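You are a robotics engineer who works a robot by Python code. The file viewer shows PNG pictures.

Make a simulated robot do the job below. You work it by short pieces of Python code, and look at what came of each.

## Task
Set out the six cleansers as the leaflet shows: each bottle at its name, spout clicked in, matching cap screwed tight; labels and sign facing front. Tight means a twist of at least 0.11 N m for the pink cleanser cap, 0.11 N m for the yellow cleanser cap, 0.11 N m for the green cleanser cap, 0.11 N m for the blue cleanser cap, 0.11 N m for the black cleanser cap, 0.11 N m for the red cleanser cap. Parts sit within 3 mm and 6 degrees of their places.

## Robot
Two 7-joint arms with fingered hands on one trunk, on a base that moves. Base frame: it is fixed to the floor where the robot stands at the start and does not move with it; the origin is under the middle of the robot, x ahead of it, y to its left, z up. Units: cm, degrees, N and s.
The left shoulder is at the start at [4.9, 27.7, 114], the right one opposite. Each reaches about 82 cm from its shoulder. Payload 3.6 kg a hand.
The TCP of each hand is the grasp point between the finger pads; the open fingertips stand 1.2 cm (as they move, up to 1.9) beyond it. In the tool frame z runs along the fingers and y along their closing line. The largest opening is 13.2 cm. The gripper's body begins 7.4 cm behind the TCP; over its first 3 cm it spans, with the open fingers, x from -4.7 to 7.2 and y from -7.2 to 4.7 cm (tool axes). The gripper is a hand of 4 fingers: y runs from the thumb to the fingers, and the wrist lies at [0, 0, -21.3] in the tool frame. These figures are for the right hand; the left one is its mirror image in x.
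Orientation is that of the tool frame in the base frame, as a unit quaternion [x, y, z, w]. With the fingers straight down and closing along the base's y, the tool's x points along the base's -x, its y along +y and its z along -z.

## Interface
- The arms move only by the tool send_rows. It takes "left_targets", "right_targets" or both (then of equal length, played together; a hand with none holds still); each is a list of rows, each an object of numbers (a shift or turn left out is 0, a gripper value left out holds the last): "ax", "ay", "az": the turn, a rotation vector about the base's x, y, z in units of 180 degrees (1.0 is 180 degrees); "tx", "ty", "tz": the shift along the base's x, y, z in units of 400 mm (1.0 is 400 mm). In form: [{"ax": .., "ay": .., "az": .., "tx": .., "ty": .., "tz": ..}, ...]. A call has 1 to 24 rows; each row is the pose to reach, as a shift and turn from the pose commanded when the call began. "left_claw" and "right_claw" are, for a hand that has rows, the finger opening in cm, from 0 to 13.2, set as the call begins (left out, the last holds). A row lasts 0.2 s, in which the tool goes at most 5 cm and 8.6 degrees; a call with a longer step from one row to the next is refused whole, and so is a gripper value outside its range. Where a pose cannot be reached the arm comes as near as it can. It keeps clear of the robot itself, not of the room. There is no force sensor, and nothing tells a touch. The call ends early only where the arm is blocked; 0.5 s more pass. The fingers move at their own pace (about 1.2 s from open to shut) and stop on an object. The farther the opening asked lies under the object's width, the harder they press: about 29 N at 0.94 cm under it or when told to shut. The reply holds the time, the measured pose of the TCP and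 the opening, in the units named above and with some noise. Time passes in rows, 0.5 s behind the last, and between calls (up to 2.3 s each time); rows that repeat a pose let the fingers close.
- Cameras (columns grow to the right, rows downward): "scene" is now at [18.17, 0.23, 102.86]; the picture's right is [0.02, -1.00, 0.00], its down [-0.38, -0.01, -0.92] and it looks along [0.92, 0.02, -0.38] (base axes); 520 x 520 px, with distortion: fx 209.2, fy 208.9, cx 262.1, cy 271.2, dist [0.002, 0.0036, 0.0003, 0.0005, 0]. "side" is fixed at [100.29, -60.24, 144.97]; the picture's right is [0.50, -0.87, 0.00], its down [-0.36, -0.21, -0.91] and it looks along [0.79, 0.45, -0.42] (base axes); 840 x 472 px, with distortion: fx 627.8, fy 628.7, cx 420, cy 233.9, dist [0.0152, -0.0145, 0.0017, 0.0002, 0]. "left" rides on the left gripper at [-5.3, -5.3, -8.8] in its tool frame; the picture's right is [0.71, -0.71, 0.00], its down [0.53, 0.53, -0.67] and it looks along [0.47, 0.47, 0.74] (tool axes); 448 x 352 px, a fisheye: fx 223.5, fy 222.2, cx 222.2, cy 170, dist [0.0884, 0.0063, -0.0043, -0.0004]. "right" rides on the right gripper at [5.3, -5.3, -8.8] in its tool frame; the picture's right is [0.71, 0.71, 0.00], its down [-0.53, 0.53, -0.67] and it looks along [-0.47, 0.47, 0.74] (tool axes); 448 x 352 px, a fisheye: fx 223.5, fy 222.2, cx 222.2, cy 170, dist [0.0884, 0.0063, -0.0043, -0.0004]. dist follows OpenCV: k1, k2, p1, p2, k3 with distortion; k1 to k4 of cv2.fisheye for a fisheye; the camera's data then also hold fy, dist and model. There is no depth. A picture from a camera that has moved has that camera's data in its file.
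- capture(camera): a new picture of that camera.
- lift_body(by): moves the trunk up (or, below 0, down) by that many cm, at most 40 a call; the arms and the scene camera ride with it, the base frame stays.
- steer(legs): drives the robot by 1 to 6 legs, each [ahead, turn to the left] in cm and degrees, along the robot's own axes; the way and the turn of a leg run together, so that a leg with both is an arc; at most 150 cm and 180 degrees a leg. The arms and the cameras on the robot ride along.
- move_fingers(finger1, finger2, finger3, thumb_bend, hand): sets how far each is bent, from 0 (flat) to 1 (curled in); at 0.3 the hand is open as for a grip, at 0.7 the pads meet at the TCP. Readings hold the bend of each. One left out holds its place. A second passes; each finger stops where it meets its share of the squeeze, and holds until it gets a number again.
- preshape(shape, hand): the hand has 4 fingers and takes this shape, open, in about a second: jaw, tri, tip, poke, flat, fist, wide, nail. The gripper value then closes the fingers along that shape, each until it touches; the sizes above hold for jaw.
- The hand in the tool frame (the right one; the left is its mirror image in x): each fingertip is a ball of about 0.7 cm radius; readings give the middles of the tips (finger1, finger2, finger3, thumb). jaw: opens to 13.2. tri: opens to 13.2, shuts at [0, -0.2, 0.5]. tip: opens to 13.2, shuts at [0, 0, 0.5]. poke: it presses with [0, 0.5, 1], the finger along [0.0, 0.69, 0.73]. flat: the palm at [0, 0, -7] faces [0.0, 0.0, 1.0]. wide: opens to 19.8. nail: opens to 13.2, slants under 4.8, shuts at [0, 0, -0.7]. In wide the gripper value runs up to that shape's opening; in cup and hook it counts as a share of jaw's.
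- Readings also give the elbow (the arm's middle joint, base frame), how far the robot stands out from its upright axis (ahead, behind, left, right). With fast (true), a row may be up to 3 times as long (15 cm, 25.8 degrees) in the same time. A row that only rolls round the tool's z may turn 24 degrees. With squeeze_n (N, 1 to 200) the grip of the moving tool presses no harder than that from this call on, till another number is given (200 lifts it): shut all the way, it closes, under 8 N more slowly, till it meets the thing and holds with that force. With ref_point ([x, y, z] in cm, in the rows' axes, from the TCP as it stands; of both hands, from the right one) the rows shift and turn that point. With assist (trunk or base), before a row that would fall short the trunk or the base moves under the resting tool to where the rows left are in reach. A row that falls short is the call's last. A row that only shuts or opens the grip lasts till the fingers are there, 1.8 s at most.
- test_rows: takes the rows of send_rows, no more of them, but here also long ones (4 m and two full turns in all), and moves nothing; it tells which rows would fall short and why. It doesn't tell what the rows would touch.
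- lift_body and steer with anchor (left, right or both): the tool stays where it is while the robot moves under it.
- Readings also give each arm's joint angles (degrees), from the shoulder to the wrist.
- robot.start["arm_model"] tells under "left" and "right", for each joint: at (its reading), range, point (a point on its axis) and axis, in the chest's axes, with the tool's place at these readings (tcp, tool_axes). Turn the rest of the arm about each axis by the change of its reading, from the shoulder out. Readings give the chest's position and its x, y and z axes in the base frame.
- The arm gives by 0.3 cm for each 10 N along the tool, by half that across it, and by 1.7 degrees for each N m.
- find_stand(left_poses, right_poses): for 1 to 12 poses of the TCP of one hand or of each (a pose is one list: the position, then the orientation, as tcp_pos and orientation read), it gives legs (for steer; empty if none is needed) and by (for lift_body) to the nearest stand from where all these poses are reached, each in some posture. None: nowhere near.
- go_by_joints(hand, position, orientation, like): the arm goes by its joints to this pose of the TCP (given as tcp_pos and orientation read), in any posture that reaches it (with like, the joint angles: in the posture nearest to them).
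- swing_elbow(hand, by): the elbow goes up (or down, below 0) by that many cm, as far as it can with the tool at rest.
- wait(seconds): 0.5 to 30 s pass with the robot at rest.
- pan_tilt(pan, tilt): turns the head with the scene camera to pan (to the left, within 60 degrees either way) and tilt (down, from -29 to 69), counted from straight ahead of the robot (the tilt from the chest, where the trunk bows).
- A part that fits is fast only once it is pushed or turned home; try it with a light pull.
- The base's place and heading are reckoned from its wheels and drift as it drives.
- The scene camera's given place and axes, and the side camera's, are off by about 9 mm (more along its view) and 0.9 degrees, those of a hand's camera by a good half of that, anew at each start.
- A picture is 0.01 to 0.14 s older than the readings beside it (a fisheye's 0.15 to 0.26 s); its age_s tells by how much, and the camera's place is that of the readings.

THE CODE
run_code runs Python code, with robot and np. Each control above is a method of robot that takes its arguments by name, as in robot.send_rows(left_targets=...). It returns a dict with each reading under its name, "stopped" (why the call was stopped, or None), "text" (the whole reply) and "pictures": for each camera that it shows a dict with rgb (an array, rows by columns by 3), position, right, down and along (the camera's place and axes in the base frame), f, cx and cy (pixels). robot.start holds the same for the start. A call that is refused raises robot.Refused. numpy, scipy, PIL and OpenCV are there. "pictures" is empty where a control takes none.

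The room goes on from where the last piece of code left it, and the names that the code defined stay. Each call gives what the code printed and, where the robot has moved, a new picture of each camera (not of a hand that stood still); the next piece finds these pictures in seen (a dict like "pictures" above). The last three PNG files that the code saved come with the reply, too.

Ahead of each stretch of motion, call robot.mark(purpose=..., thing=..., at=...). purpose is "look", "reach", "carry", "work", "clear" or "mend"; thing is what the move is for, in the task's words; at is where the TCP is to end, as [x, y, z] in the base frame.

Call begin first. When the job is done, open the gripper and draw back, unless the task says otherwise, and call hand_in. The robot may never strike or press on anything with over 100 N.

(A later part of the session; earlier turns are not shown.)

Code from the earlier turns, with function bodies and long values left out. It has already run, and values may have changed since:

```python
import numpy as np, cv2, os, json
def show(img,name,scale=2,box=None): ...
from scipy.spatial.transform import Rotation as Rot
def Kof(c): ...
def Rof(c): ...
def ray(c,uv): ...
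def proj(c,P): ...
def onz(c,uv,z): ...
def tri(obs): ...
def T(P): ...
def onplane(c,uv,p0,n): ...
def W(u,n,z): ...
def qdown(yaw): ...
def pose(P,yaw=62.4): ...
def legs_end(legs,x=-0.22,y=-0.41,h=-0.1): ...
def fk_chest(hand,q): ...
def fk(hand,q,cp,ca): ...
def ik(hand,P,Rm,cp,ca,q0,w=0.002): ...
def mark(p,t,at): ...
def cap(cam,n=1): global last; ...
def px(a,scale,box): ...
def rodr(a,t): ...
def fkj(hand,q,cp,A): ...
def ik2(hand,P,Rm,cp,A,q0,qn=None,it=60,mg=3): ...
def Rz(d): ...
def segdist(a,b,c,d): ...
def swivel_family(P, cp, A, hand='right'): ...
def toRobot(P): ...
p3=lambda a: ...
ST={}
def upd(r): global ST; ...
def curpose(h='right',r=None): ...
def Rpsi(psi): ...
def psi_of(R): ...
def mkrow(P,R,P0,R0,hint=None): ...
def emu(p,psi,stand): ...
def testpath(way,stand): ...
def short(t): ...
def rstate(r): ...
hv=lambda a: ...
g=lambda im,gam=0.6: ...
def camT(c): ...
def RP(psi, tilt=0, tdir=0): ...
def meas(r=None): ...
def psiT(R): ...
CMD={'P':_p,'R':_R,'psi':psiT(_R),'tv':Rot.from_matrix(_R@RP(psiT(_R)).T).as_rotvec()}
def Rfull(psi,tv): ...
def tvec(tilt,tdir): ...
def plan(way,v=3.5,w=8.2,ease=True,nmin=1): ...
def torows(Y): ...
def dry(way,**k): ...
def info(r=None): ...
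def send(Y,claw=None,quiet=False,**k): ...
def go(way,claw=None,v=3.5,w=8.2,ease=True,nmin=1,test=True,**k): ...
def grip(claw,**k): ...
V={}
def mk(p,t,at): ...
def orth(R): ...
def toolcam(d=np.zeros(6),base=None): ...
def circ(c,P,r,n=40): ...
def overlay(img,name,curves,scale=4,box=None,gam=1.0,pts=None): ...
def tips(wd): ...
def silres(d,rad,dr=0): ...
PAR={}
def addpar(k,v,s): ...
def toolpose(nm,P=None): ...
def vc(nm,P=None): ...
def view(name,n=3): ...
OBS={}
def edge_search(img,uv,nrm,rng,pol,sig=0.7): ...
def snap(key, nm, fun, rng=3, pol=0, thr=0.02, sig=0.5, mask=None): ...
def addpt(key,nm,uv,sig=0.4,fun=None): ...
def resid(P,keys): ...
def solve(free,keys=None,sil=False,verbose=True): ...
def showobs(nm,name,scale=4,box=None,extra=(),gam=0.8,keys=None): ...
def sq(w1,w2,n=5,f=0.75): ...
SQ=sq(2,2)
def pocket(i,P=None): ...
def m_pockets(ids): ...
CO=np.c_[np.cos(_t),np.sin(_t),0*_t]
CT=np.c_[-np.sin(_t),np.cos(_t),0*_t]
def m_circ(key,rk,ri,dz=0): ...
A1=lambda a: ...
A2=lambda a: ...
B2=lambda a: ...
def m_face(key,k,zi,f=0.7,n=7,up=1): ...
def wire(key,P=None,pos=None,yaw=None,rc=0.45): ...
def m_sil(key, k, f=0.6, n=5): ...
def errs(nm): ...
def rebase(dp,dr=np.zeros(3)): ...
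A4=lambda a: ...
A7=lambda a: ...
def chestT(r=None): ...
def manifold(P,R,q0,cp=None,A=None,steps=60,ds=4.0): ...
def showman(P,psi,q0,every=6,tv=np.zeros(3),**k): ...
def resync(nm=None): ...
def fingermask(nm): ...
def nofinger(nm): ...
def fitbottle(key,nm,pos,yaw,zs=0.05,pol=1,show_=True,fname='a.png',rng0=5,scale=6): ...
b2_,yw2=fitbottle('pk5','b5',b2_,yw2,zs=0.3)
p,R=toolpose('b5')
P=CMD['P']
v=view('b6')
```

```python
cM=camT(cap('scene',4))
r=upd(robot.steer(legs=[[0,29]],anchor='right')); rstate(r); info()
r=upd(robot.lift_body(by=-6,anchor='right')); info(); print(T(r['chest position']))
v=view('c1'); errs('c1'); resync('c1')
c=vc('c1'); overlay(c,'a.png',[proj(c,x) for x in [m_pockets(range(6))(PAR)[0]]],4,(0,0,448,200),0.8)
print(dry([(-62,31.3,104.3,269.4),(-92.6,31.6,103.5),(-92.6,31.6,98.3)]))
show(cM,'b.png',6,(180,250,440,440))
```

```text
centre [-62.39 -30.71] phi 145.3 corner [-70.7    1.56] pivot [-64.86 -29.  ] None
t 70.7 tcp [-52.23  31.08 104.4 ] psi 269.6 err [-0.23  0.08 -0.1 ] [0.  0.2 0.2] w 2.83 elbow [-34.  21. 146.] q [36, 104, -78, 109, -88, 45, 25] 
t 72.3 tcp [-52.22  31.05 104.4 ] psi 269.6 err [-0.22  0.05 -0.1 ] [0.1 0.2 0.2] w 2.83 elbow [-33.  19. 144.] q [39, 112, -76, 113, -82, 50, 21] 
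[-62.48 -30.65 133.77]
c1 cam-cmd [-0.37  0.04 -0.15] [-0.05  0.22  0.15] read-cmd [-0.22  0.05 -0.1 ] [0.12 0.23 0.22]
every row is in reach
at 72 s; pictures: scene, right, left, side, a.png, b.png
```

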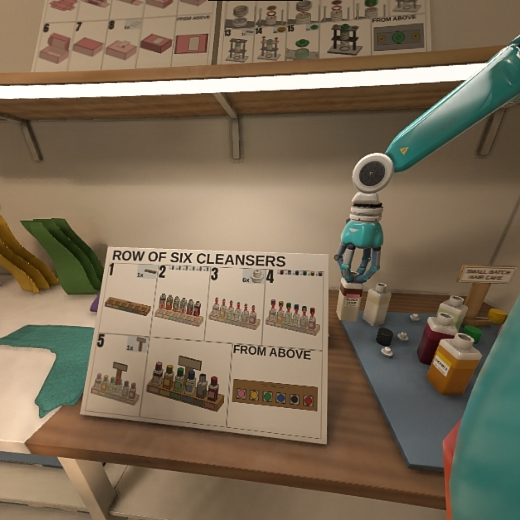

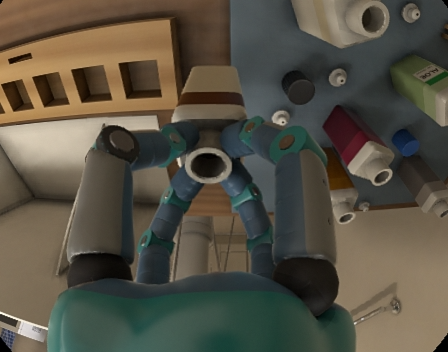

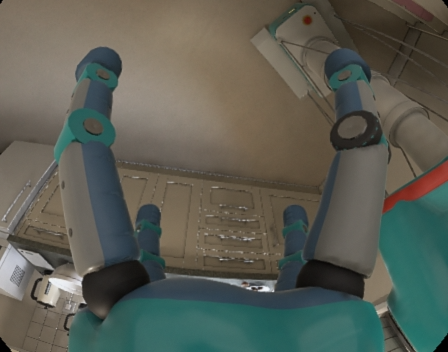

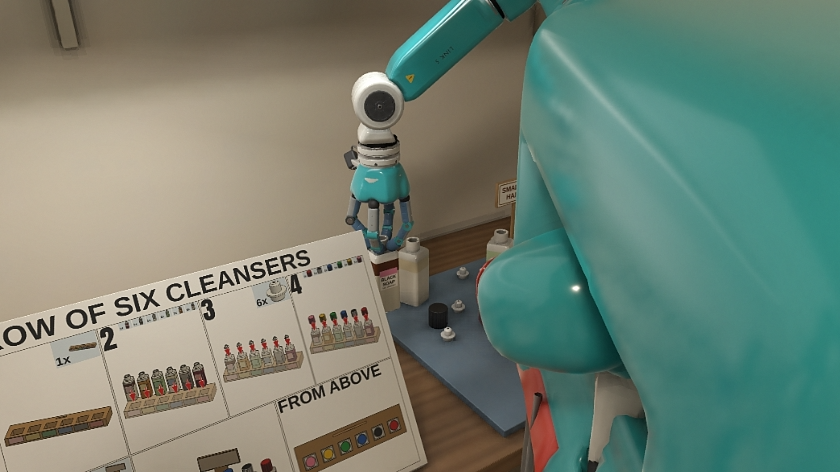

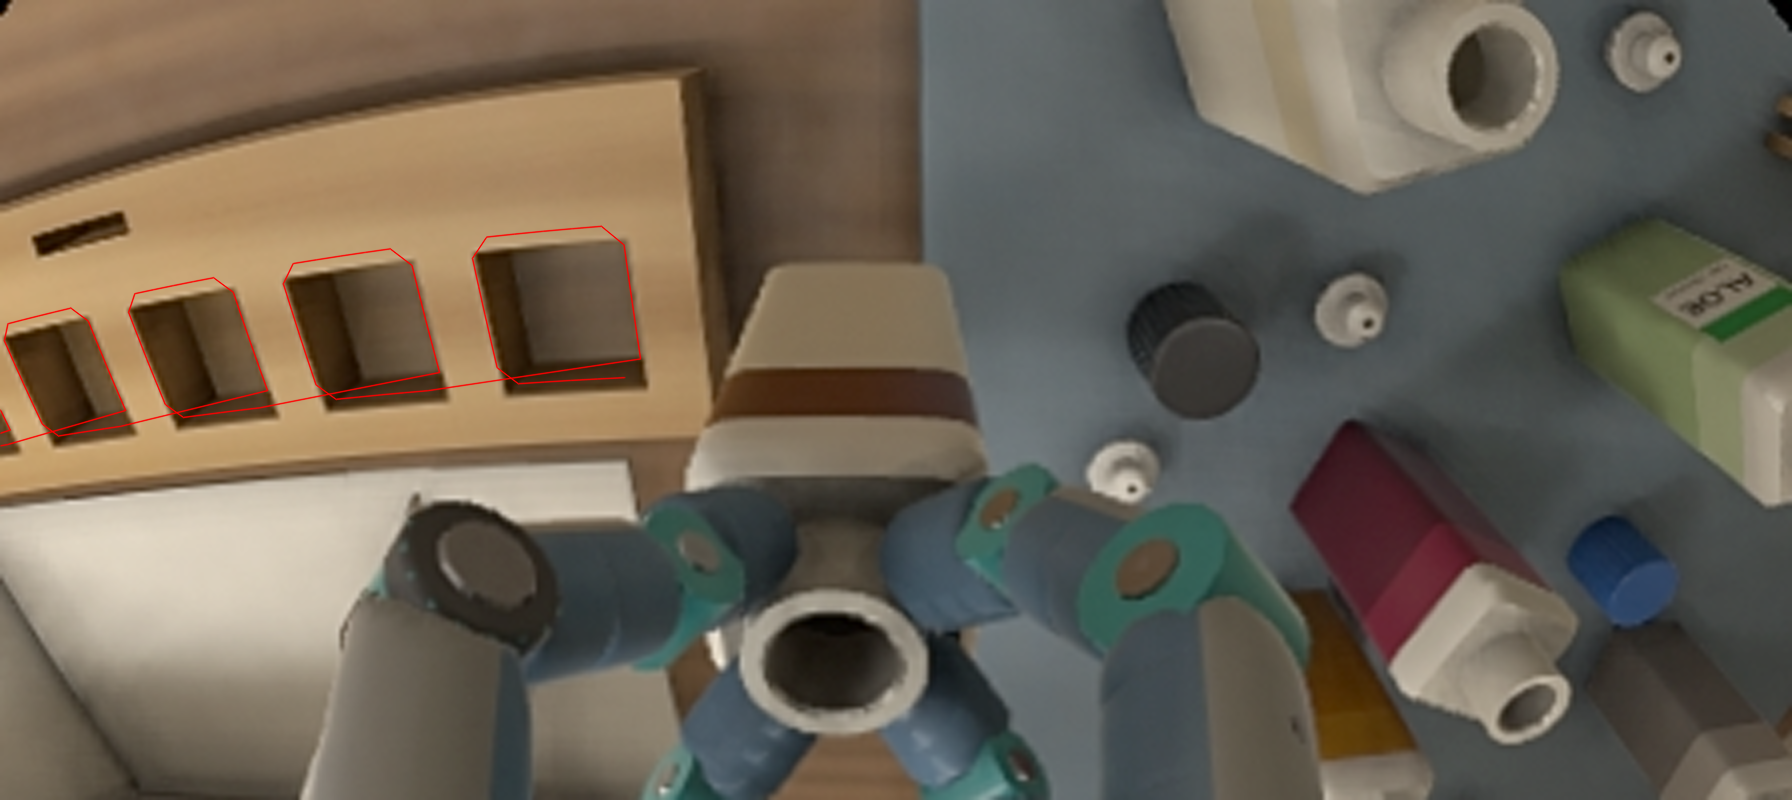

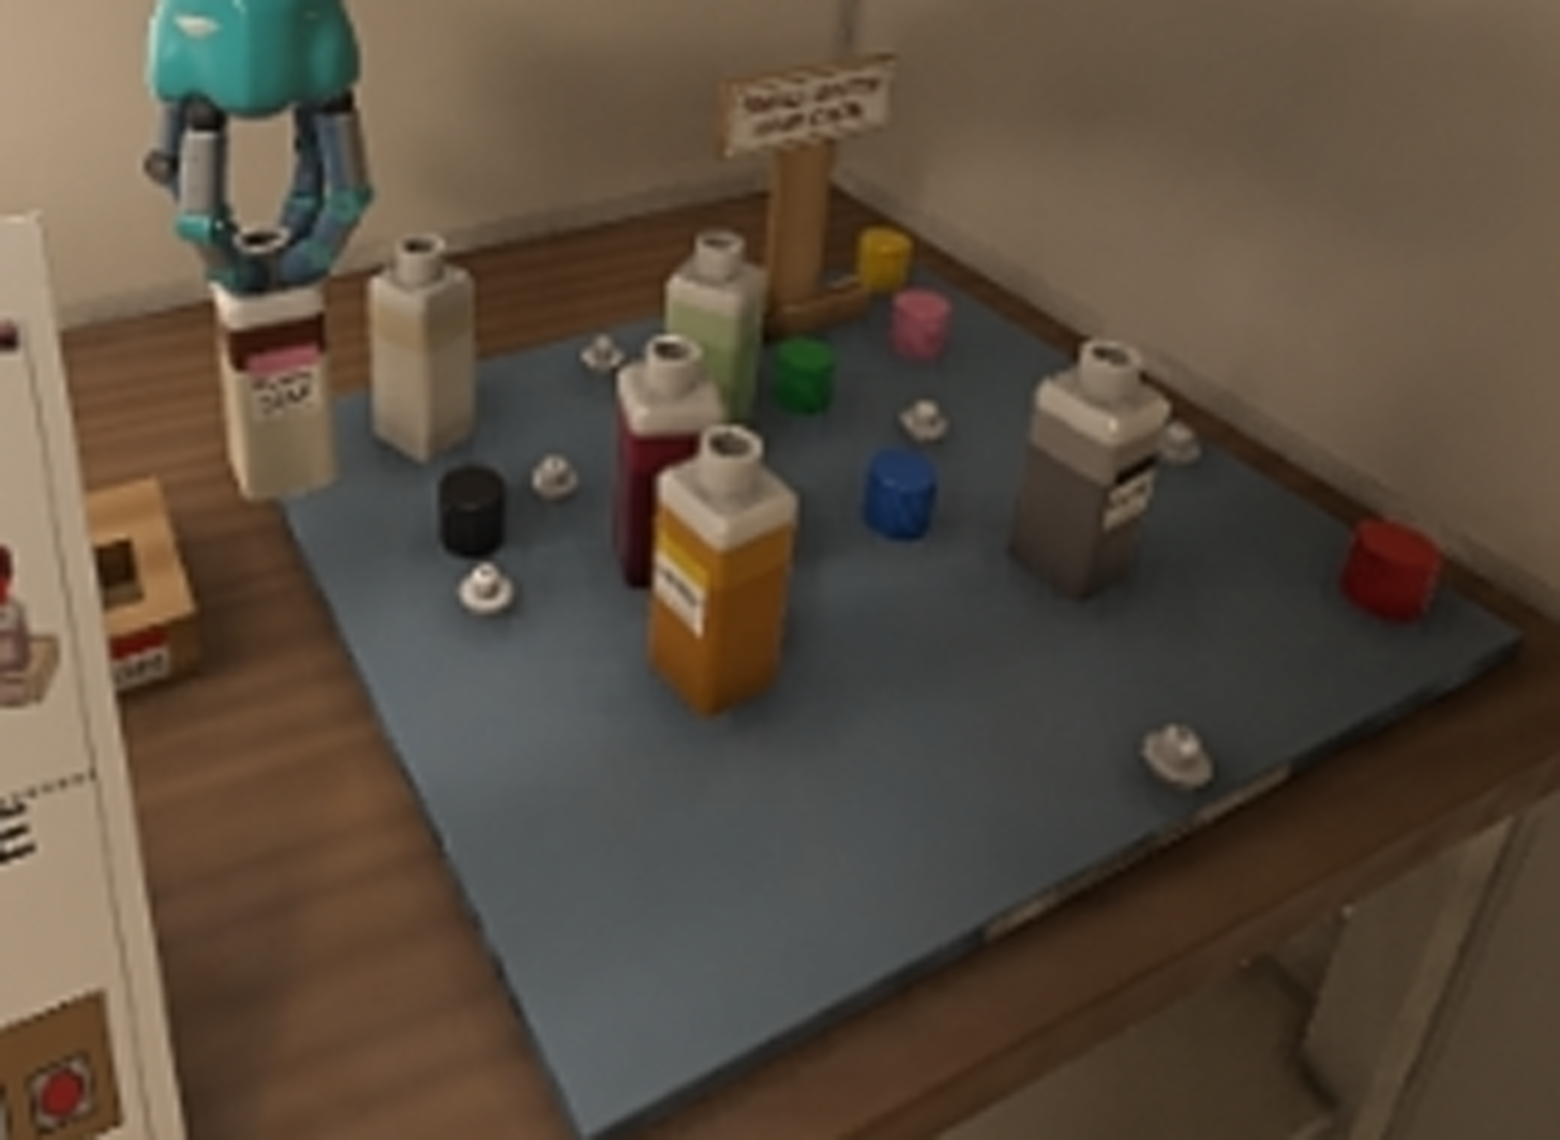

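```python
go([(-62,31.5,104.3,269.4),(-80,31.7,104.0),(-92.6,31.8,103.2)],v=3.5)
v=view('c2'); errs('c2'); show(g(v['rgb'],.75),'a.png',6,(110,10,400,200))
```

```text
t 75.6 tcp [-92.57  31.85 103.21] psi 269.5 err [0.03 0.05 0.01] [ 0.3 -0.1  0.1] w 2.89 elbow [-66.  20. 129.] q [71, 41, -70, 45, -95, 80, 28] 
c2 cam-cmd [-0.11 -0.13  0.09] [0.24 0.06 0.24] read-cmd [0.03 0.05 0.01] [ 0.32 -0.05  0.11]
at 76 s; pictures: scene, right, side, a.png
```

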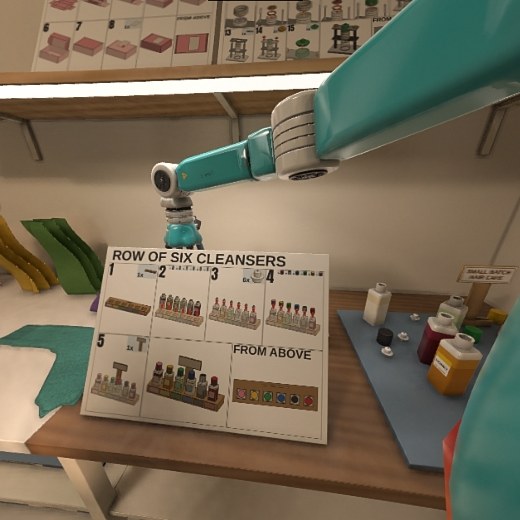

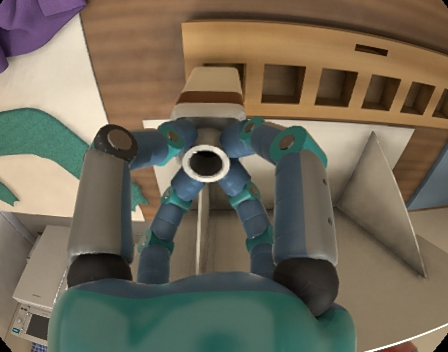

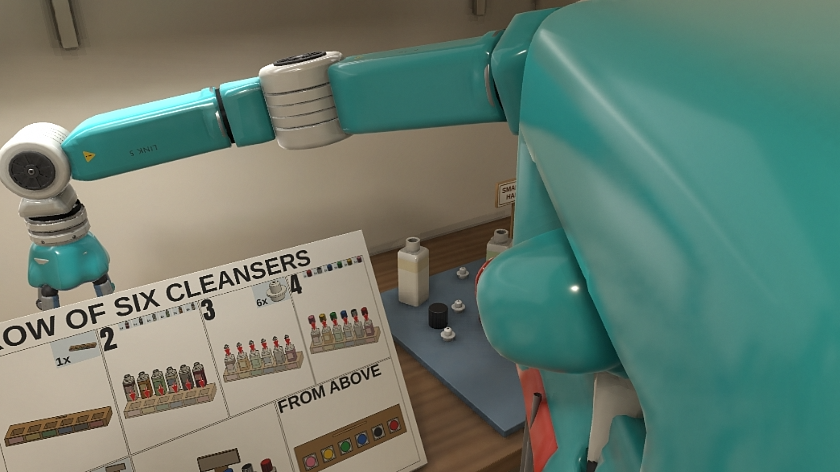

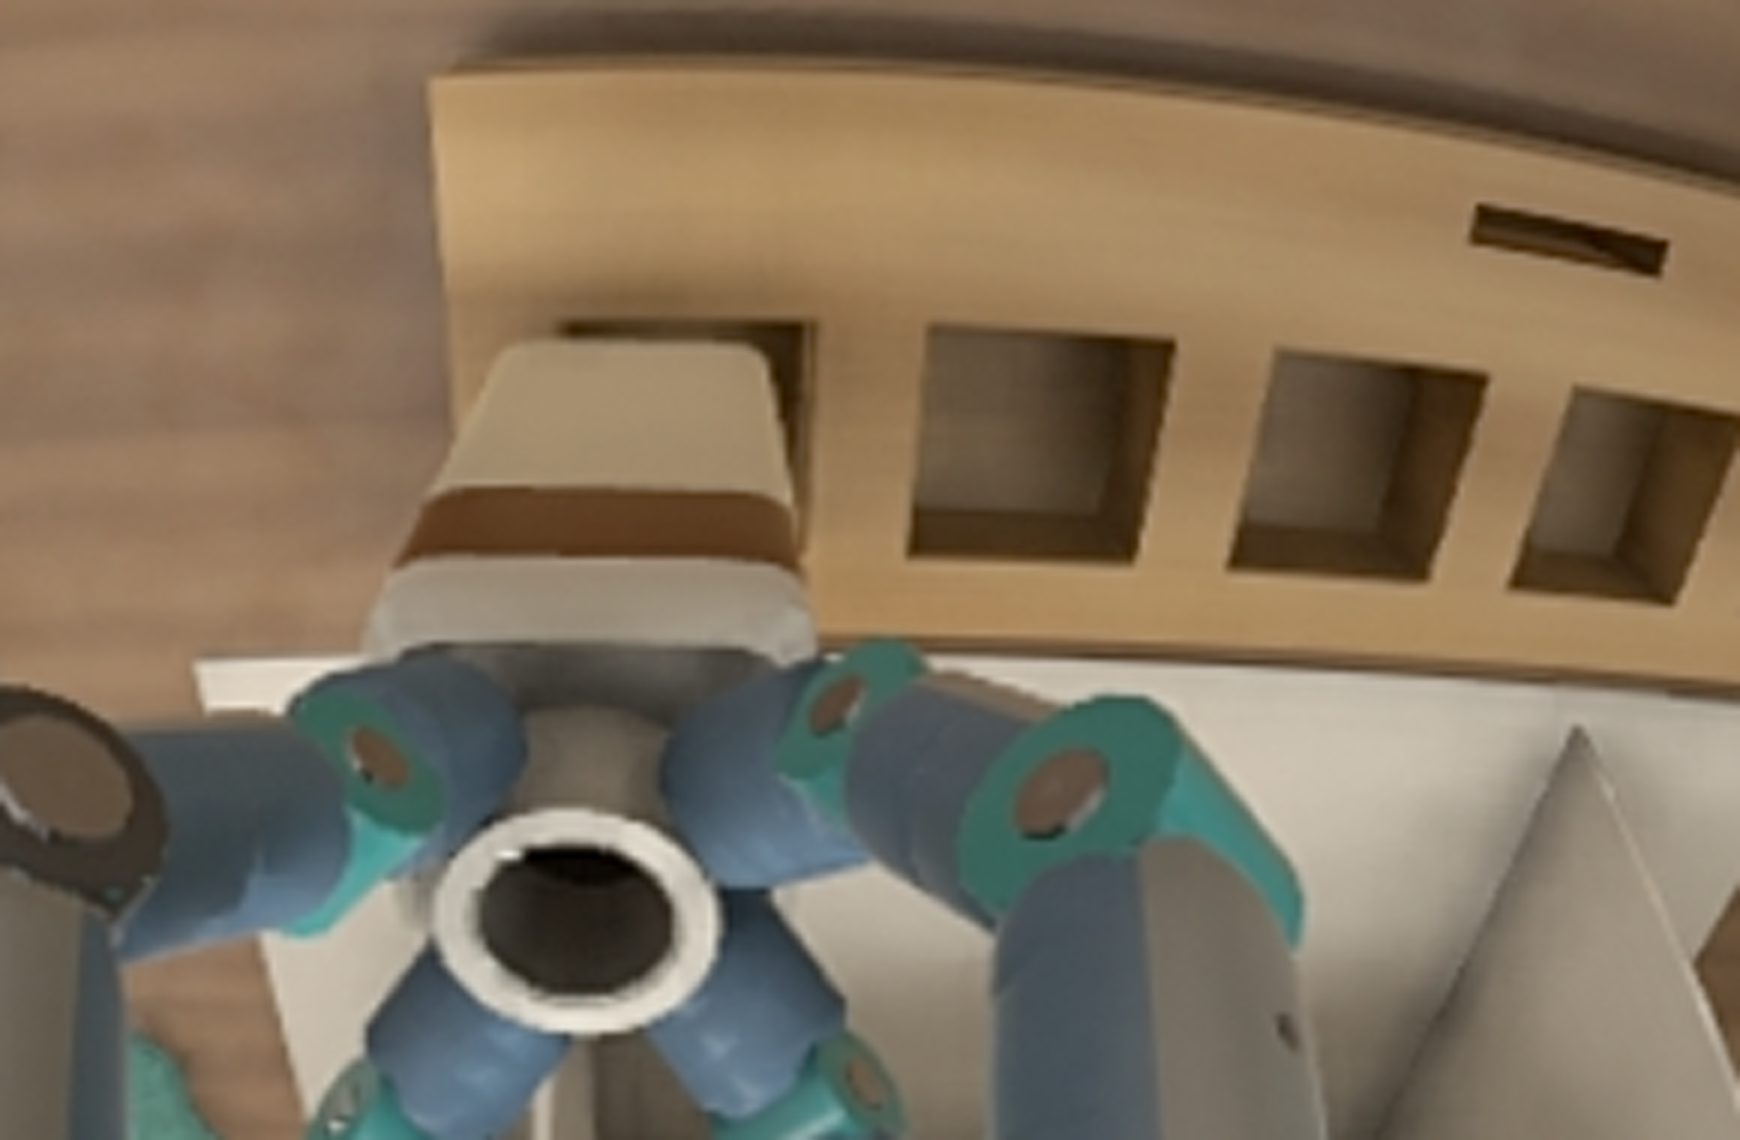

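```python
for k in list(OBS):
    if k[0]!='a1' and k[0]!='a2' or k[1] in('rack','rackFR','pb1','pb2','ps0','ps1','ps3','pinkBi','pinkBo'): del OBS[k]
addpar('rz',[89.4],1); addpar('rk_a',[-76.87,31.45,-0.56],3); addpar('rk_b',[-77.2,31.45,-0.56],3); addpar('rk_c',[-76.9,31.15,-0.56],3)
RK='rk_c'
def pocket(i,P=None,rk=None):
    P=P or PAR; r=P[rk or RK]; return np.r_[r[:2],P['rz']]+Rz(r[2])@[(i-2.5)*P['rdim'][0],0,0]
def m_pockets(ids,rk=None):
    rk=rk or RK
    def f(P):
        A=Rz(P[rk][2]); d=P['rdim']; X=(SQ[0]*[d[1]/2,d[2]/2,0])@A.T
        return np.concatenate([X+pocket(i,P,rk) for i in ids]),np.tile(SQ[1]@A.T,(len(ids),1)),np.tile(SQ[2]@A.T,(len(ids),1))
    return f
addpar('rc',[0.5],.2); addpar('body',[4.22,3.0,5.0,1.8,12.2],[.2,.5,.5,.3,.5])
# bottle poses: frame x = towards the camera-side face normal for held ones
def pose_stand(key): return lambda P:(P[key][:3],Rz(P[key+'_y'][0]))
HB=np.array([[1,-1,0],[-1,-1,0],[0,0,-np.sqrt(2)]]).T/np.sqrt(2)   # columns: bottle x (to camera), y, z (up) in the tool frame
def pose_held(key,nm):
    def f(P):
        p,R=toolpose(nm,P); h=P[key]; return p+R@HB@h[:3],R@HB@Rot.from_rotvec(np.radians(h[3:])).as_matrix()
    return f
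def m_local(pf,lf):
    def f(P):
        p,R=pf(P); X,O,Tn=lf(P); return p+X@R.T,O@R.T,Tn@R.T
    return f
def l_circ(i): return lambda P:(CO*P['neck'][i],CO,CT)
def l_face(k,zi,f=0.6,n=7,up=1,inset=0):
    o=Rz(90*k)@[1,0,0]; tn=Rz(90*k)@[0,1,0]
    return lambda P:(o*(P['body'][0]/2-inset)+np.outer(np.linspace(-f,f,n)*P['body'][0]/2,tn)-[0,0,P['body'][zi]],np.tile([0,0,up*1.],(n,1)),np.tile(tn,(n,1)))
def l_vert(cam_l,side,zs):
    best=None
    for sx in(-1,1):
        for sy in(-1,1):
            cc=np.array([sx,sy])*(PAR['body'][0]/2-PAR['rc'][0]); d=cc-cam_l[:2]; D=np.linalg.norm(d); a0=np.arctan2(*(-cam_l[:2])[::-1])
            a=(np.arctan2(d[1],d[0])-a0+np.pi)%(2*np.pi)-np.pi+side*np.arcsin(min(.99,PAR['rc'][0]/D))
            if best is None or side*a>side*best[0]: best=(a,sx,sy,a+a0)
    _,sx,sy,aa=best; o=side*np.array([-np.sin(aa),np.cos(aa),0]); n=len(zs)
    return lambda P:(np.array([sx,sy,0])*(P['body'][0]/2-P['rc'][0])+o*P['rc'][0]-np.outer(zs,[0,0,1]),np.tile(o,(n,1)),np.tile([0,0,1.],(n,1)))
def snapbottle(tag,nm,pf,rg=2,pol=1,band2=False,bottom=True,fm=True,zmax=11.6,outer=True):
    for k in [k for k in OBS if k[0]==nm and k[1].startswith(tag+'.')]: del OBS[k]
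    nf=nofinger(nm) if fm else None; c=vc(nm); p,R=pf(PAR); cl=R.T@(c['position']-p); held=np.linalg.norm(p-toolpose(nm)[0])<1.5
    snap(tag+'.i',nm,m_local(pf,l_circ(0)),rg,+1,thr=0.03,mask=None if held else nf,sig=0.7)
    snap(tag+'.o',nm,m_local(pf,l_circ(1)),min(rg,2),-1,thr=0.025,mask=None if held else nf,sig=0.7) if outer else 0
    for k in range(4):
        if (Rz(-90*k)@cl)[0]>4:
            snap(tag+'.b%d'%k,nm,m_local(pf,l_face(k,1)),rg,pol,thr=.008,mask=nf)
            if band2: snap(tag+'.c%d'%k,nm,m_local(pf,l_face(k,2)),rg,-1,thr=.008,mask=nf)
            if bottom: snap(tag+'.d%d'%k,nm,m_local(pf,l_face(k,4,up=-1)),rg,0,thr=.008,mask=nf)
    if np.abs(cl[:2]).max()>4:
        for side in(-1,1): snap(tag+'.v%d'%side,nm,m_local(pf,l_vert(cl,side,np.linspace(3.2,zmax,12))),rg,0,thr=.012,mask=nf)
def wire2(pf):
    p,R=pf(PAR); return [p+x@R.T for x in wire(None,pos=np.zeros(3),yaw=0,rc=PAR['rc'][0])]
def bottlemask(nm,pf):
    m=np.zeros((352,448),np.uint8); uv=np.concatenate([proj(vc(nm),x) for x in wire2(pf)[:4]]); cv2.fillConvexPoly(m,cv2.convexHull(uv.round().astype(np.int32)),1)
    return cv2.dilate(m,np.ones((7,7),np.uint8))
def maskfn(m): return lambda uv,X,O,c:m[np.clip(uv[:,1].round().astype(int),0,351),np.clip(uv[:,0].round().astype(int),0,447)]==0
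addpar('h1',[0,-0.2,0.6,0,0,0],[1,1,1,5,5,5]); addpar('pinkB',PAR['pinkB'],3); addpar('pk4',[-37.65,8.44,98.85],3); addpar('pk4_y',[187],10)
FREE=['mount','tip','rz','rk_a','rk_b','rk_c','rdim','neck','body','rc','pinkB','pinkB_y','pk4','pk4_y','h1','matBL','footR','s1']+['v_'+n for n in('a1','a2','b2','b3','b6','c1','c2')]
for it in range(4):
    rg=[4,3,2,1.5][it]
    for nm in('a1','a2'): snapbottle('pb',nm,pose_stand('pinkB'),min(rg,2),band2=True,bottom=False)
    for nm in('b2','b3'): snapbottle('pb',nm,pose_stand('pk4'),min(rg,2),band2=True,bottom=False)
    for nm in('b6','c1','c2'): snapbottle('h',nm,pose_held('h1',nm),rg,band2=True)
    snap('rack','a1',m_pockets(range(6),'rk_a'),2,+1)
    for nm,rk in(('b6','rk_b'),('c1','rk_c'),('c2','rk_c')): snap('rack',nm,m_pockets(range(6),rk),rg+1,+1,mask=maskfn(fingermask(nm)|bottlemask(nm,pose_held('h1',nm))))
    solve(FREE,sil=True,verbose=2 if it==3 else 0)
showobs('c2','a.png',6,(150,30,448,200)); showobs('c1','b.png',6,(0,30,270,200)); showobs('b3','c.png',7,(160,50,270,200),extra=[(proj(vc('b3'),wire2(pose_stand('pk4'))[3]),2)])
```

```text
mount [0.469, 0.332, -0.35, -0.363, -0.049, -0.185] +- [0.07, 0.06, 0.11, 0.11, 0.1, 0.1]
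  tip [0.816, 0.144] +- [0.03, 0.07]
  rz [89.66] +- [0.14]
  rk_a [-76.475, 31.453, -0.585] +- [0.14, 0.11, 0.16]
  rk_b [-76.471, 30.914, 0.293] +- [0.1, 0.14, 0.18]
  rk_c [-76.416, 31.148, -0.434] +- [0.06, 0.11, 0.13]
  rdim [6.202, 4.372, 4.374] +- [0.02, 0.02, 0.02]
  neck [0.878, 1.206] +- [0.01, 0.01]
  body [4.226, 3.06, 5.075, 1.8, 11.681] +- [0.05, 0.06, 0.07, 0.3, 0.16]
  rc [0.601] +- [0.1]
  pinkB [-43.902, 15.546, 98.822] +- [0.11, 0.07, 0.17]
  pinkB_y [203.281] +- [0.59]
  pk4 [-37.722, 8.439, 98.691] +- [0.11, 0.05, 0.14]
  pk4_y [186.665] +- [0.47]
  h1 [0.133, 0.201, 0.417, -0.4, 1.023, -0.682] +- [0.1, 0.02, 0.13, 0.11, 0.22, 0.41]
  matBL [-51.202, 44.356, 86.539] +- [0.15, 0.21, 0.31]
  footR [-61.04, 24.906, 85.924] +- [0.22, 0.09, 0.31]
  s1 [-44.262, 25.208, 88.798] +- [0.13, 0.1, 0.31]
  v_a1 [-0.005, 0.019, -0.06, 0.009, -0.061, -0.002] +- [0.06, 0.06, 0.06, 0.1, 0.09, 0.09]
  v_a2 [0.005, -0.019, 0.009, 0.037, 0.028, 0.005] +- [0.06, 0.06, 0.06, 0.09, 0.09, 0.09]
  v_b2 [-0.053, -0.009, -0.058, -0.035, 0.039, -0.002] +- [0.05, 0.05, 0.06, 0.08, 0.09, 0.1]
  v_b3 [0.053, 0.009, 0.058, -0.052, -0.021, 0.002] +- [0.05, 0.05, 0.06, 0.08, 0.09, 0.1]
  v_b6 [-0.0, 0.0, 0.079, -0.001, 0.076, -0.001] +- [0.07, 0.07, 0.06, 0.1, 0.09, 0.1]
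  v_c1 [0.005, 0.007, -0.021, 0.013, -0.001, 0.056] +- [0.07, 0.06, 0.06, 0.1, 0.08, 0.08]
  v_c2 [-0.005, -0.007, -0.009, -0.016, -0.035, -0.066] +- [0.07, 0.06, 0.06, 0.1, 0.09, 0.08]
  rms {'a1/matBL': (2, 0.06), 'a2/matBL': (2, 0.04), 'a1/footR': (2, 0.17), 'a2/footR': (2, 0.11), 'a1/s1': (2, 0.27), 'a2/s1': (2, 0.04), 'a1/rack': (120, 0.2), 'b6/rack': (77, 0.1), 'c1/rack': (81, 0.1), 'c2/rack': (90, 0.13), 'a1/pb.i': (24, 0.32), 'a1/pb.o': (23, 0.43), 'a1/pb.b3': (7, 0.05), 'a1/pb.c3': (7, 0.11), 'a1/pb.v-1': (12, 0.35), 'a2/pb.i': (21, 0.2), 'a2/pb.o': (18, 0.39), 'a2/pb.b2': (7, 0.09), 'a2/pb.c2': (7, 0.14), 'a2/pb.v-1': (12, 0.46), 'a2/pb.v1': (12, 0.56), 'b2/pb.i': (24, 0.43), 'b2/pb.o': (14, 0.24), 'b2/pb.b2': (7, 0.16), 'b2/pb.c2': (7, 0.14), 'b2/pb.v-1': (12, 0.56), 'b2/pb.v1': (10, 0.27), 'b3/pb.i': (24, 0.5), 'b3/pb.o': (23, 0.21), 'b3/pb.b2': (7, 0.17), 'b3/pb.c2': (7, 0.19), 'b3/pb.v-1': (11, 0.33), 'b3/pb.v1': (10, 0.39), 'b6/h.i': (24, 0.52), 'b6/h.o': (24, 0.48), 'b6/h.b0': (7, 0.36), 'b6/h.c0': (7, 0.55), 'b6/h.d0': (7, 0.14), 'b6/h.v-1': (10, 0.7), 'b6/h.v1': (12, 0.85), 'c1/h.i': (23, 0.58), 'c1/h.o': (24, 0.58), 'c1/h.b0': (7, 0.11), 'c1/h.c0': (7, 0.15), 'c1/h.d0': (7, 0.6), 'c1/h.v-1': (11, 0.69), 'c1/h.v1': (11, 0.52), 'c2/h.i': (18, 1.12), 'c2/h.o': (18, 1.24), 'c2/h.b0': (7, 1.27), 'c2/h.c0': (7, 0.62), 'c2/h.d0': (7, 0.48), 'c2/h.v-1': (12, 0.78), 'c2/h.v1': (12, 0.49)}
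at 76 s; pictures: a.png, b.png, c.png
```

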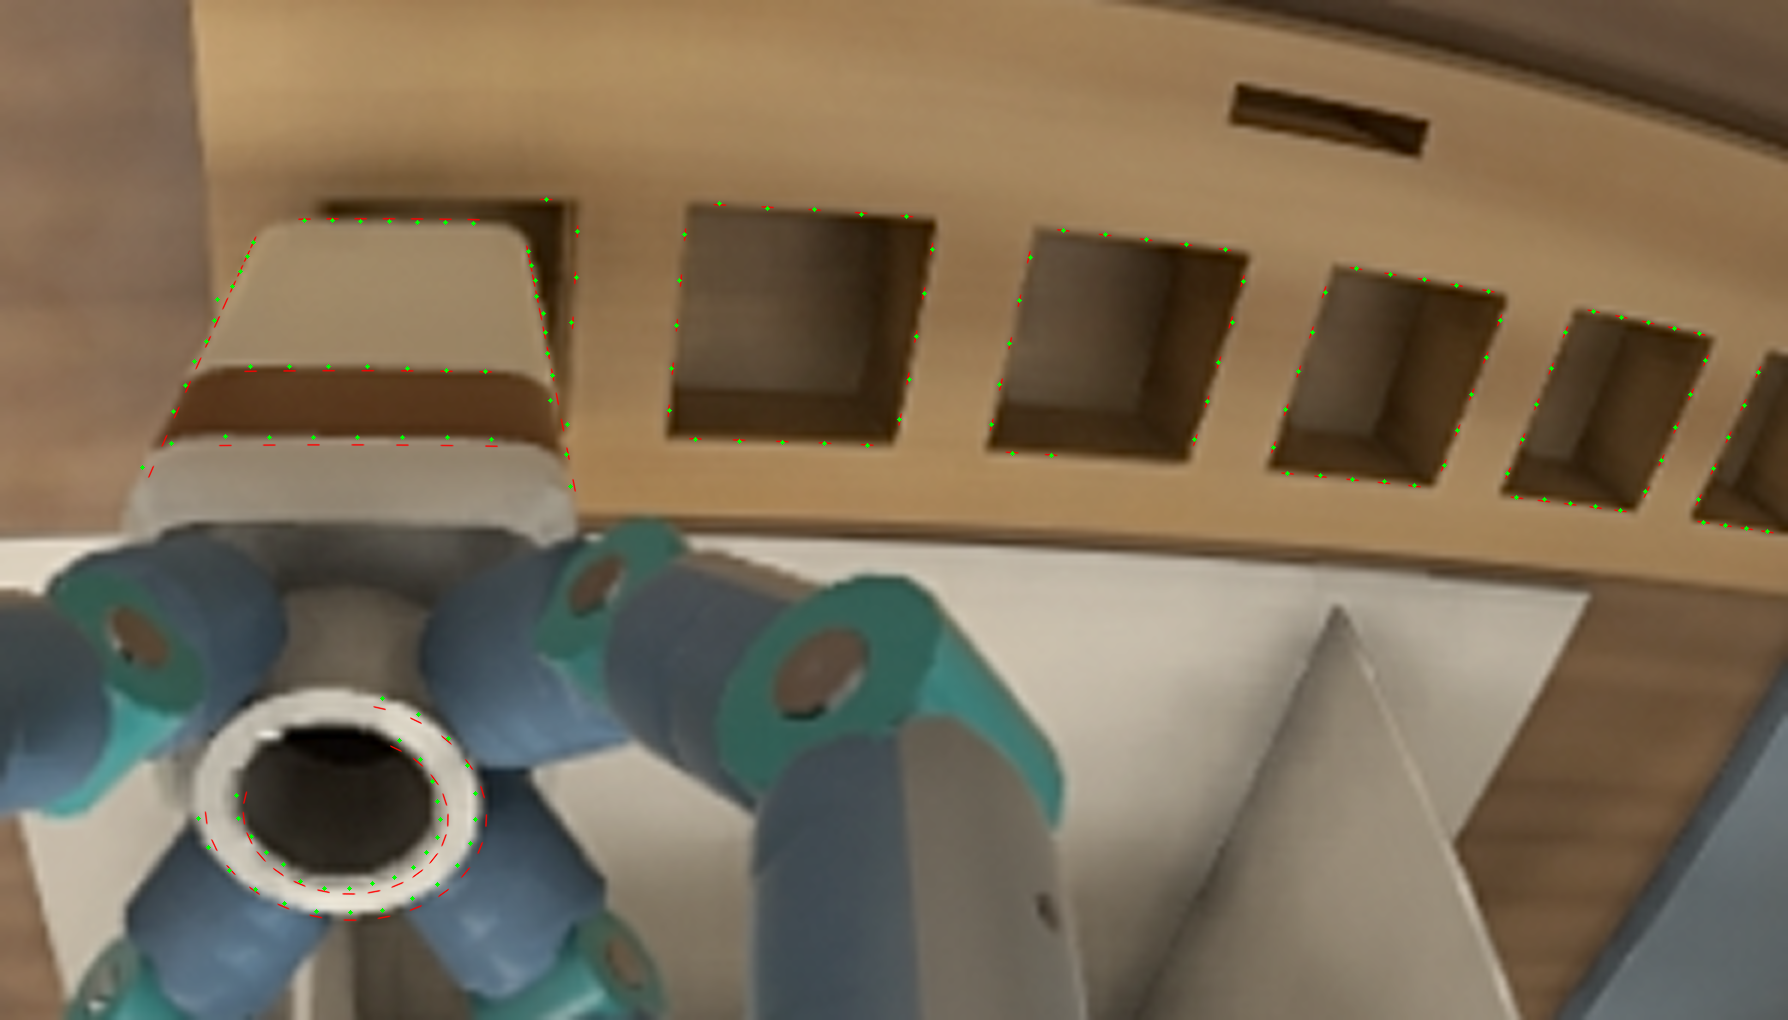

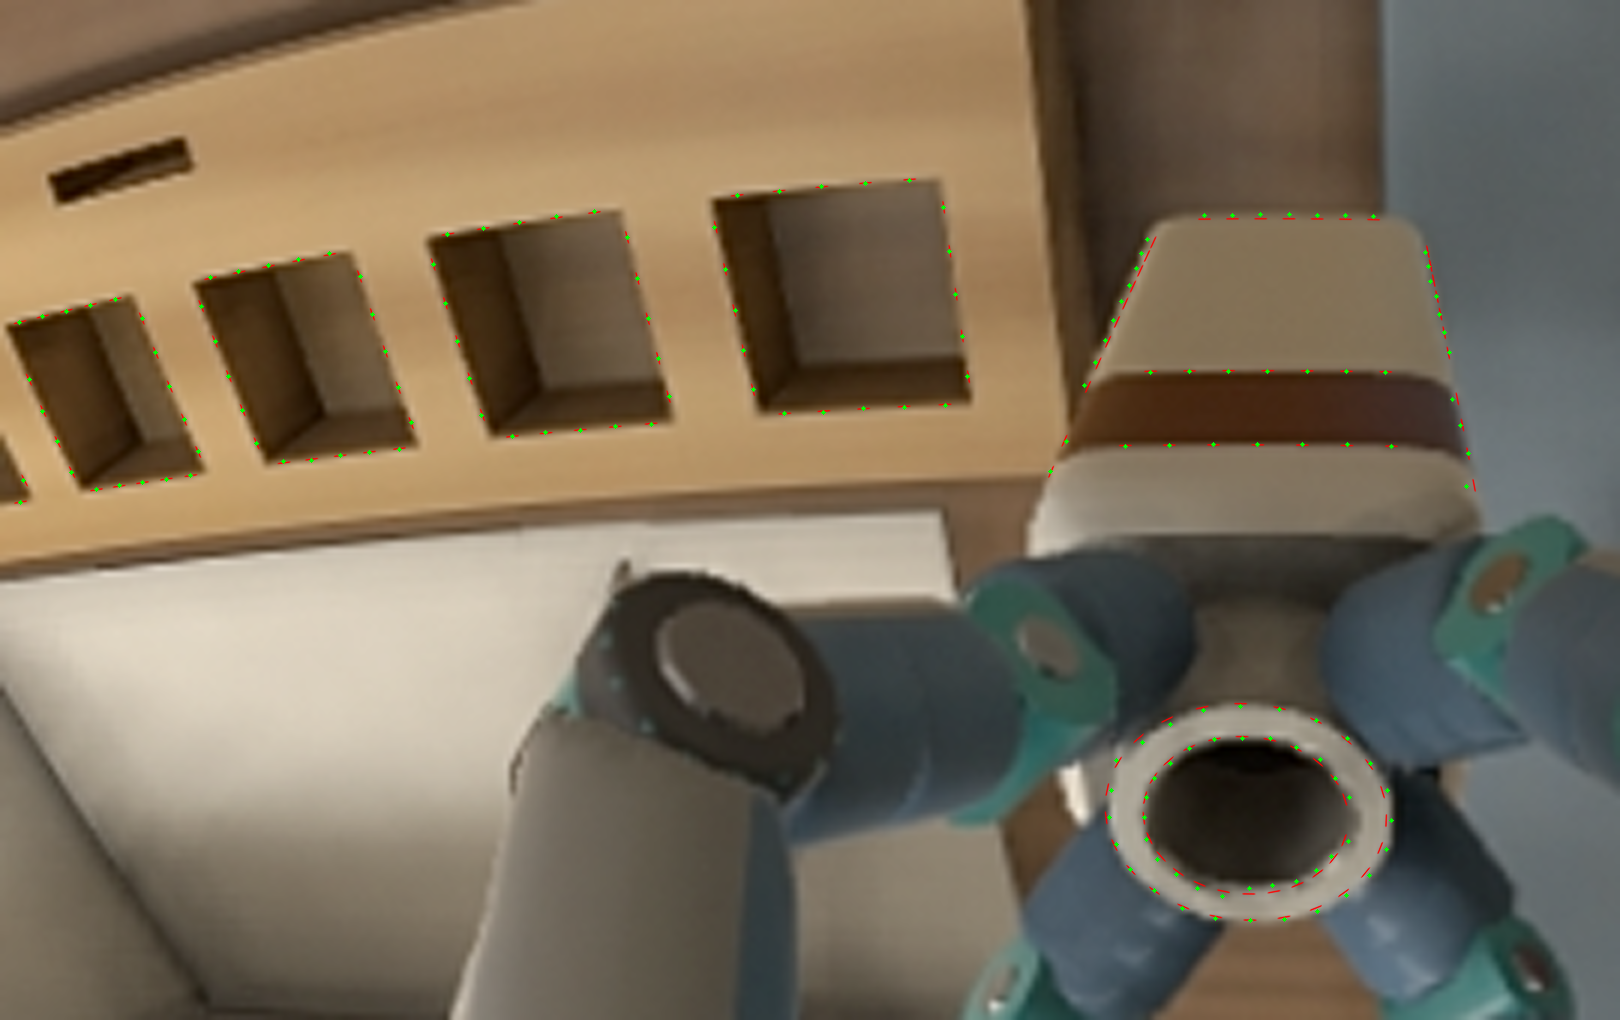

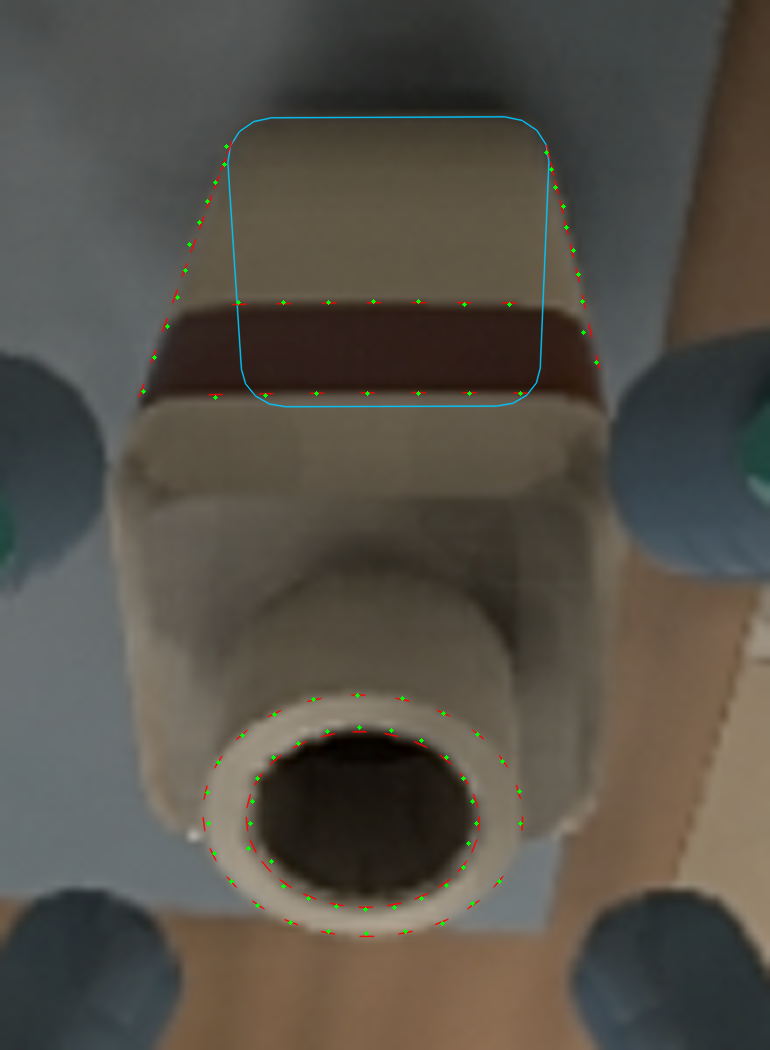

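```python
c=vc('c2'); A=Rz(PAR[RK][2])
for i,uv in [(1,px((860,395),6,(150,30))),(2,px((1143,415),6,(150,30))),(3,px((1375,440),6,(150,30)))]:
    cn=pocket(i)+A@[2.18,-2.18,0]; zs=np.arange(0,5,0.02); e=[np.linalg.norm(proj(c,cn-[0,0,z])-uv) for z in zs]; print('depth',zs[np.argmin(e)],min(e))
BL=12.0
def fitheld(nm,h0=None,pol=1,band2=False,bottom=True,zmax=11.2,ids=range(6),extra_mask=None,rack=True,fname='a.png',key=None):
    key=key or 'h_'+nm; addpar(key,np.zeros(6) if h0 is None else h0,[.5,.5,.3,3,3,4]); pf=pose_held(key,nm)
    for it in range(3):
        snapbottle('h',nm,pf,[4,2.5,1.5][it],pol=pol,band2=band2,bottom=bottom,zmax=zmax)
        if rack:
            m=fingermask(nm)|bottlemask(nm,pf)
            if extra_mask is not None: m=m|extra_mask
            snap('rack',nm,m_pockets(ids),[4,2.5,1.5][it],+1,mask=maskfn(m))
        solve([key]+(['v_'+nm] if rack else []),[k for k in OBS if k[0]==nm],verbose=False)
    rs=resid(PAR,[k for k in OBS if k[0]==nm]); print(key,PAR[key],'view',PAR['v_'+nm],'rms',[(k[1],len(r),round(float(np.sqrt(np.mean(r**2)))*OBS[k][4],1)) for k,r in zip([k for k in OBS if k[0]==nm],rs) if len(r)])
    if fname: showobs(nm,fname,6,(110,20,330,200))
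    return pf
def align(nm,pf,i,zbot,quarter=None):
    # rigid correction that sets the held bottle upright, square, its bottom at zbot over pocket i
    p,R=pf(PAR); yaw=np.degrees(np.arctan2(R[1,0],R[0,0])); ry=PAR[RK][2]; yt=ry+90*np.round((yaw-ry)/90)
    dR=Rz(yt)@R.T; bot=p-R@[0,0,11.68]; tp,tR=toolpose(nm); C=V[nm]['cmd']
    print('bottom - pocket',bot-pocket(i),'turn needed',np.degrees(Rot.from_matrix(dR).as_rotvec()))
    tgt=np.r_[pocket(i)[:2],zbot+BL-11.68]; tpn=tgt+dR@(tp-bot)
    Pn=C['P']+(tpn-tp); Rn=dR@C['R']; ps=C['psi']+((psiT(Rn)-C['psi']+180)%360-180)
    return (Pn[0],Pn[1],Pn[2],ps,Rot.from_matrix(Rn@RP(ps).T).as_rotvec())
pf=fitheld('c2',PAR['h1'],band2=True)
w=align('c2',pf,0,PAR['rz'][0]+0.45); print(w,CMD['P'])
```

```text
depth 2.44 0.04950092910668792
depth 2.22 0.6005497426989934
depth 2.36 0.28137916360314635
h_c2 [ 0.24  0.28  0.4  -0.83  1.84 -1.25] view [-0.01 -0.01 -0.01 -0.02 -0.03 -0.06] rms [('rack', 92, 0.1), ('h.i', 24, 0.7), ('h.o', 24, 0.2), ('h.b0', 7, 0.1), ('h.c0', 7, 0.3), ('h.d0', 7, 0.0), ('h.v-1', 12, 0.4), ('h.v1', 12, 0.5)]
bottom - pocket [-0.91  0.3   2.35] turn needed [1.62 0.78 1.23]
(np.float64(-91.53438540869084), np.float64(31.18014545984964), np.float64(101.61645693651057), np.float64(270.6239157044449), array([0.03, 0.01, 0.  ])) [-92.6  31.8 103.2]
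at 76 s; pictures: a.png
```

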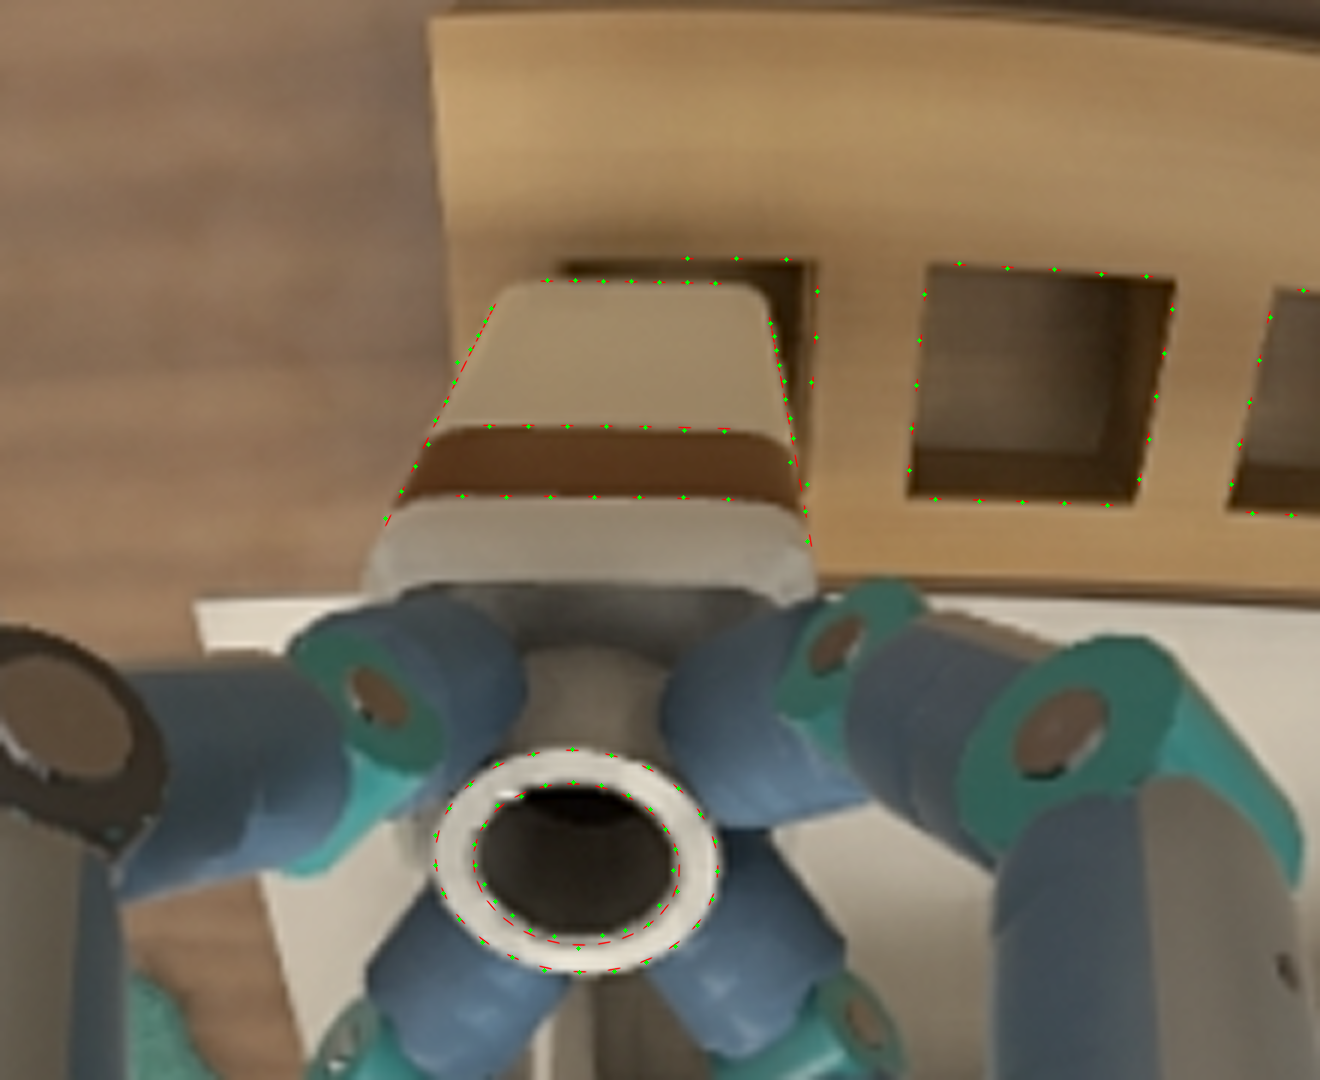

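```python
go([w],v=0.8,w=1.5)
v=view('c3'); errs('c3'); pf=fitheld('c3',PAR['h_c2'],band2=True)
w=align('c3',pf,0,PAR['rz'][0]+0.45); print(w,CMD['P'],ST['right_fingertips'])
```

```text
t 76.9 tcp [-91.44  31.31 101.66] psi 270.5 err [0.09 0.13 0.04] [-0.1 -0.3 -0.1] w 2.88 elbow [-64.  22. 129.] q [68, 44, -70, 53, -96, 78, 32] 
c3 cam-cmd [ 0.08 -0.05 -0.16] [-0.06 -0.22  0.02] read-cmd [0.09 0.13 0.04] [-0.15 -0.28 -0.09]
h_c3 [ 0.23  0.27  0.39 -0.64  1.63 -0.96] view [-0.15 -0.02  0.11 -0.01 -0.07  0.01] rms [('rack', 81, 0.1), ('h.i', 24, 0.8), ('h.o', 24, 0.3), ('h.b0', 7, 0.2), ('h.c0', 7, 0.2), ('h.d0', 7, 0.1), ('h.v-1', 11, 0.3), ('h.v1', 12, 0.3)]
bottom - pocket [0.08 0.05 0.62] turn needed [ 0.09  0.14 -0.14]
(np.float64(-91.58377356553437), np.float64(31.115309149837156), np.float64(101.76127989287014), np.float64(270.483357886961), array([0.03, 0.02, 0.  ])) [-91.53  31.18 101.62] [[1.56, -0.05, 0.2], [-0.01, 1.08, 0.27], [-1.42, 0.06, 0.07], [0.0, -1.89, 0.34]]
at 77 s; pictures: scene, right, side, a.png
```

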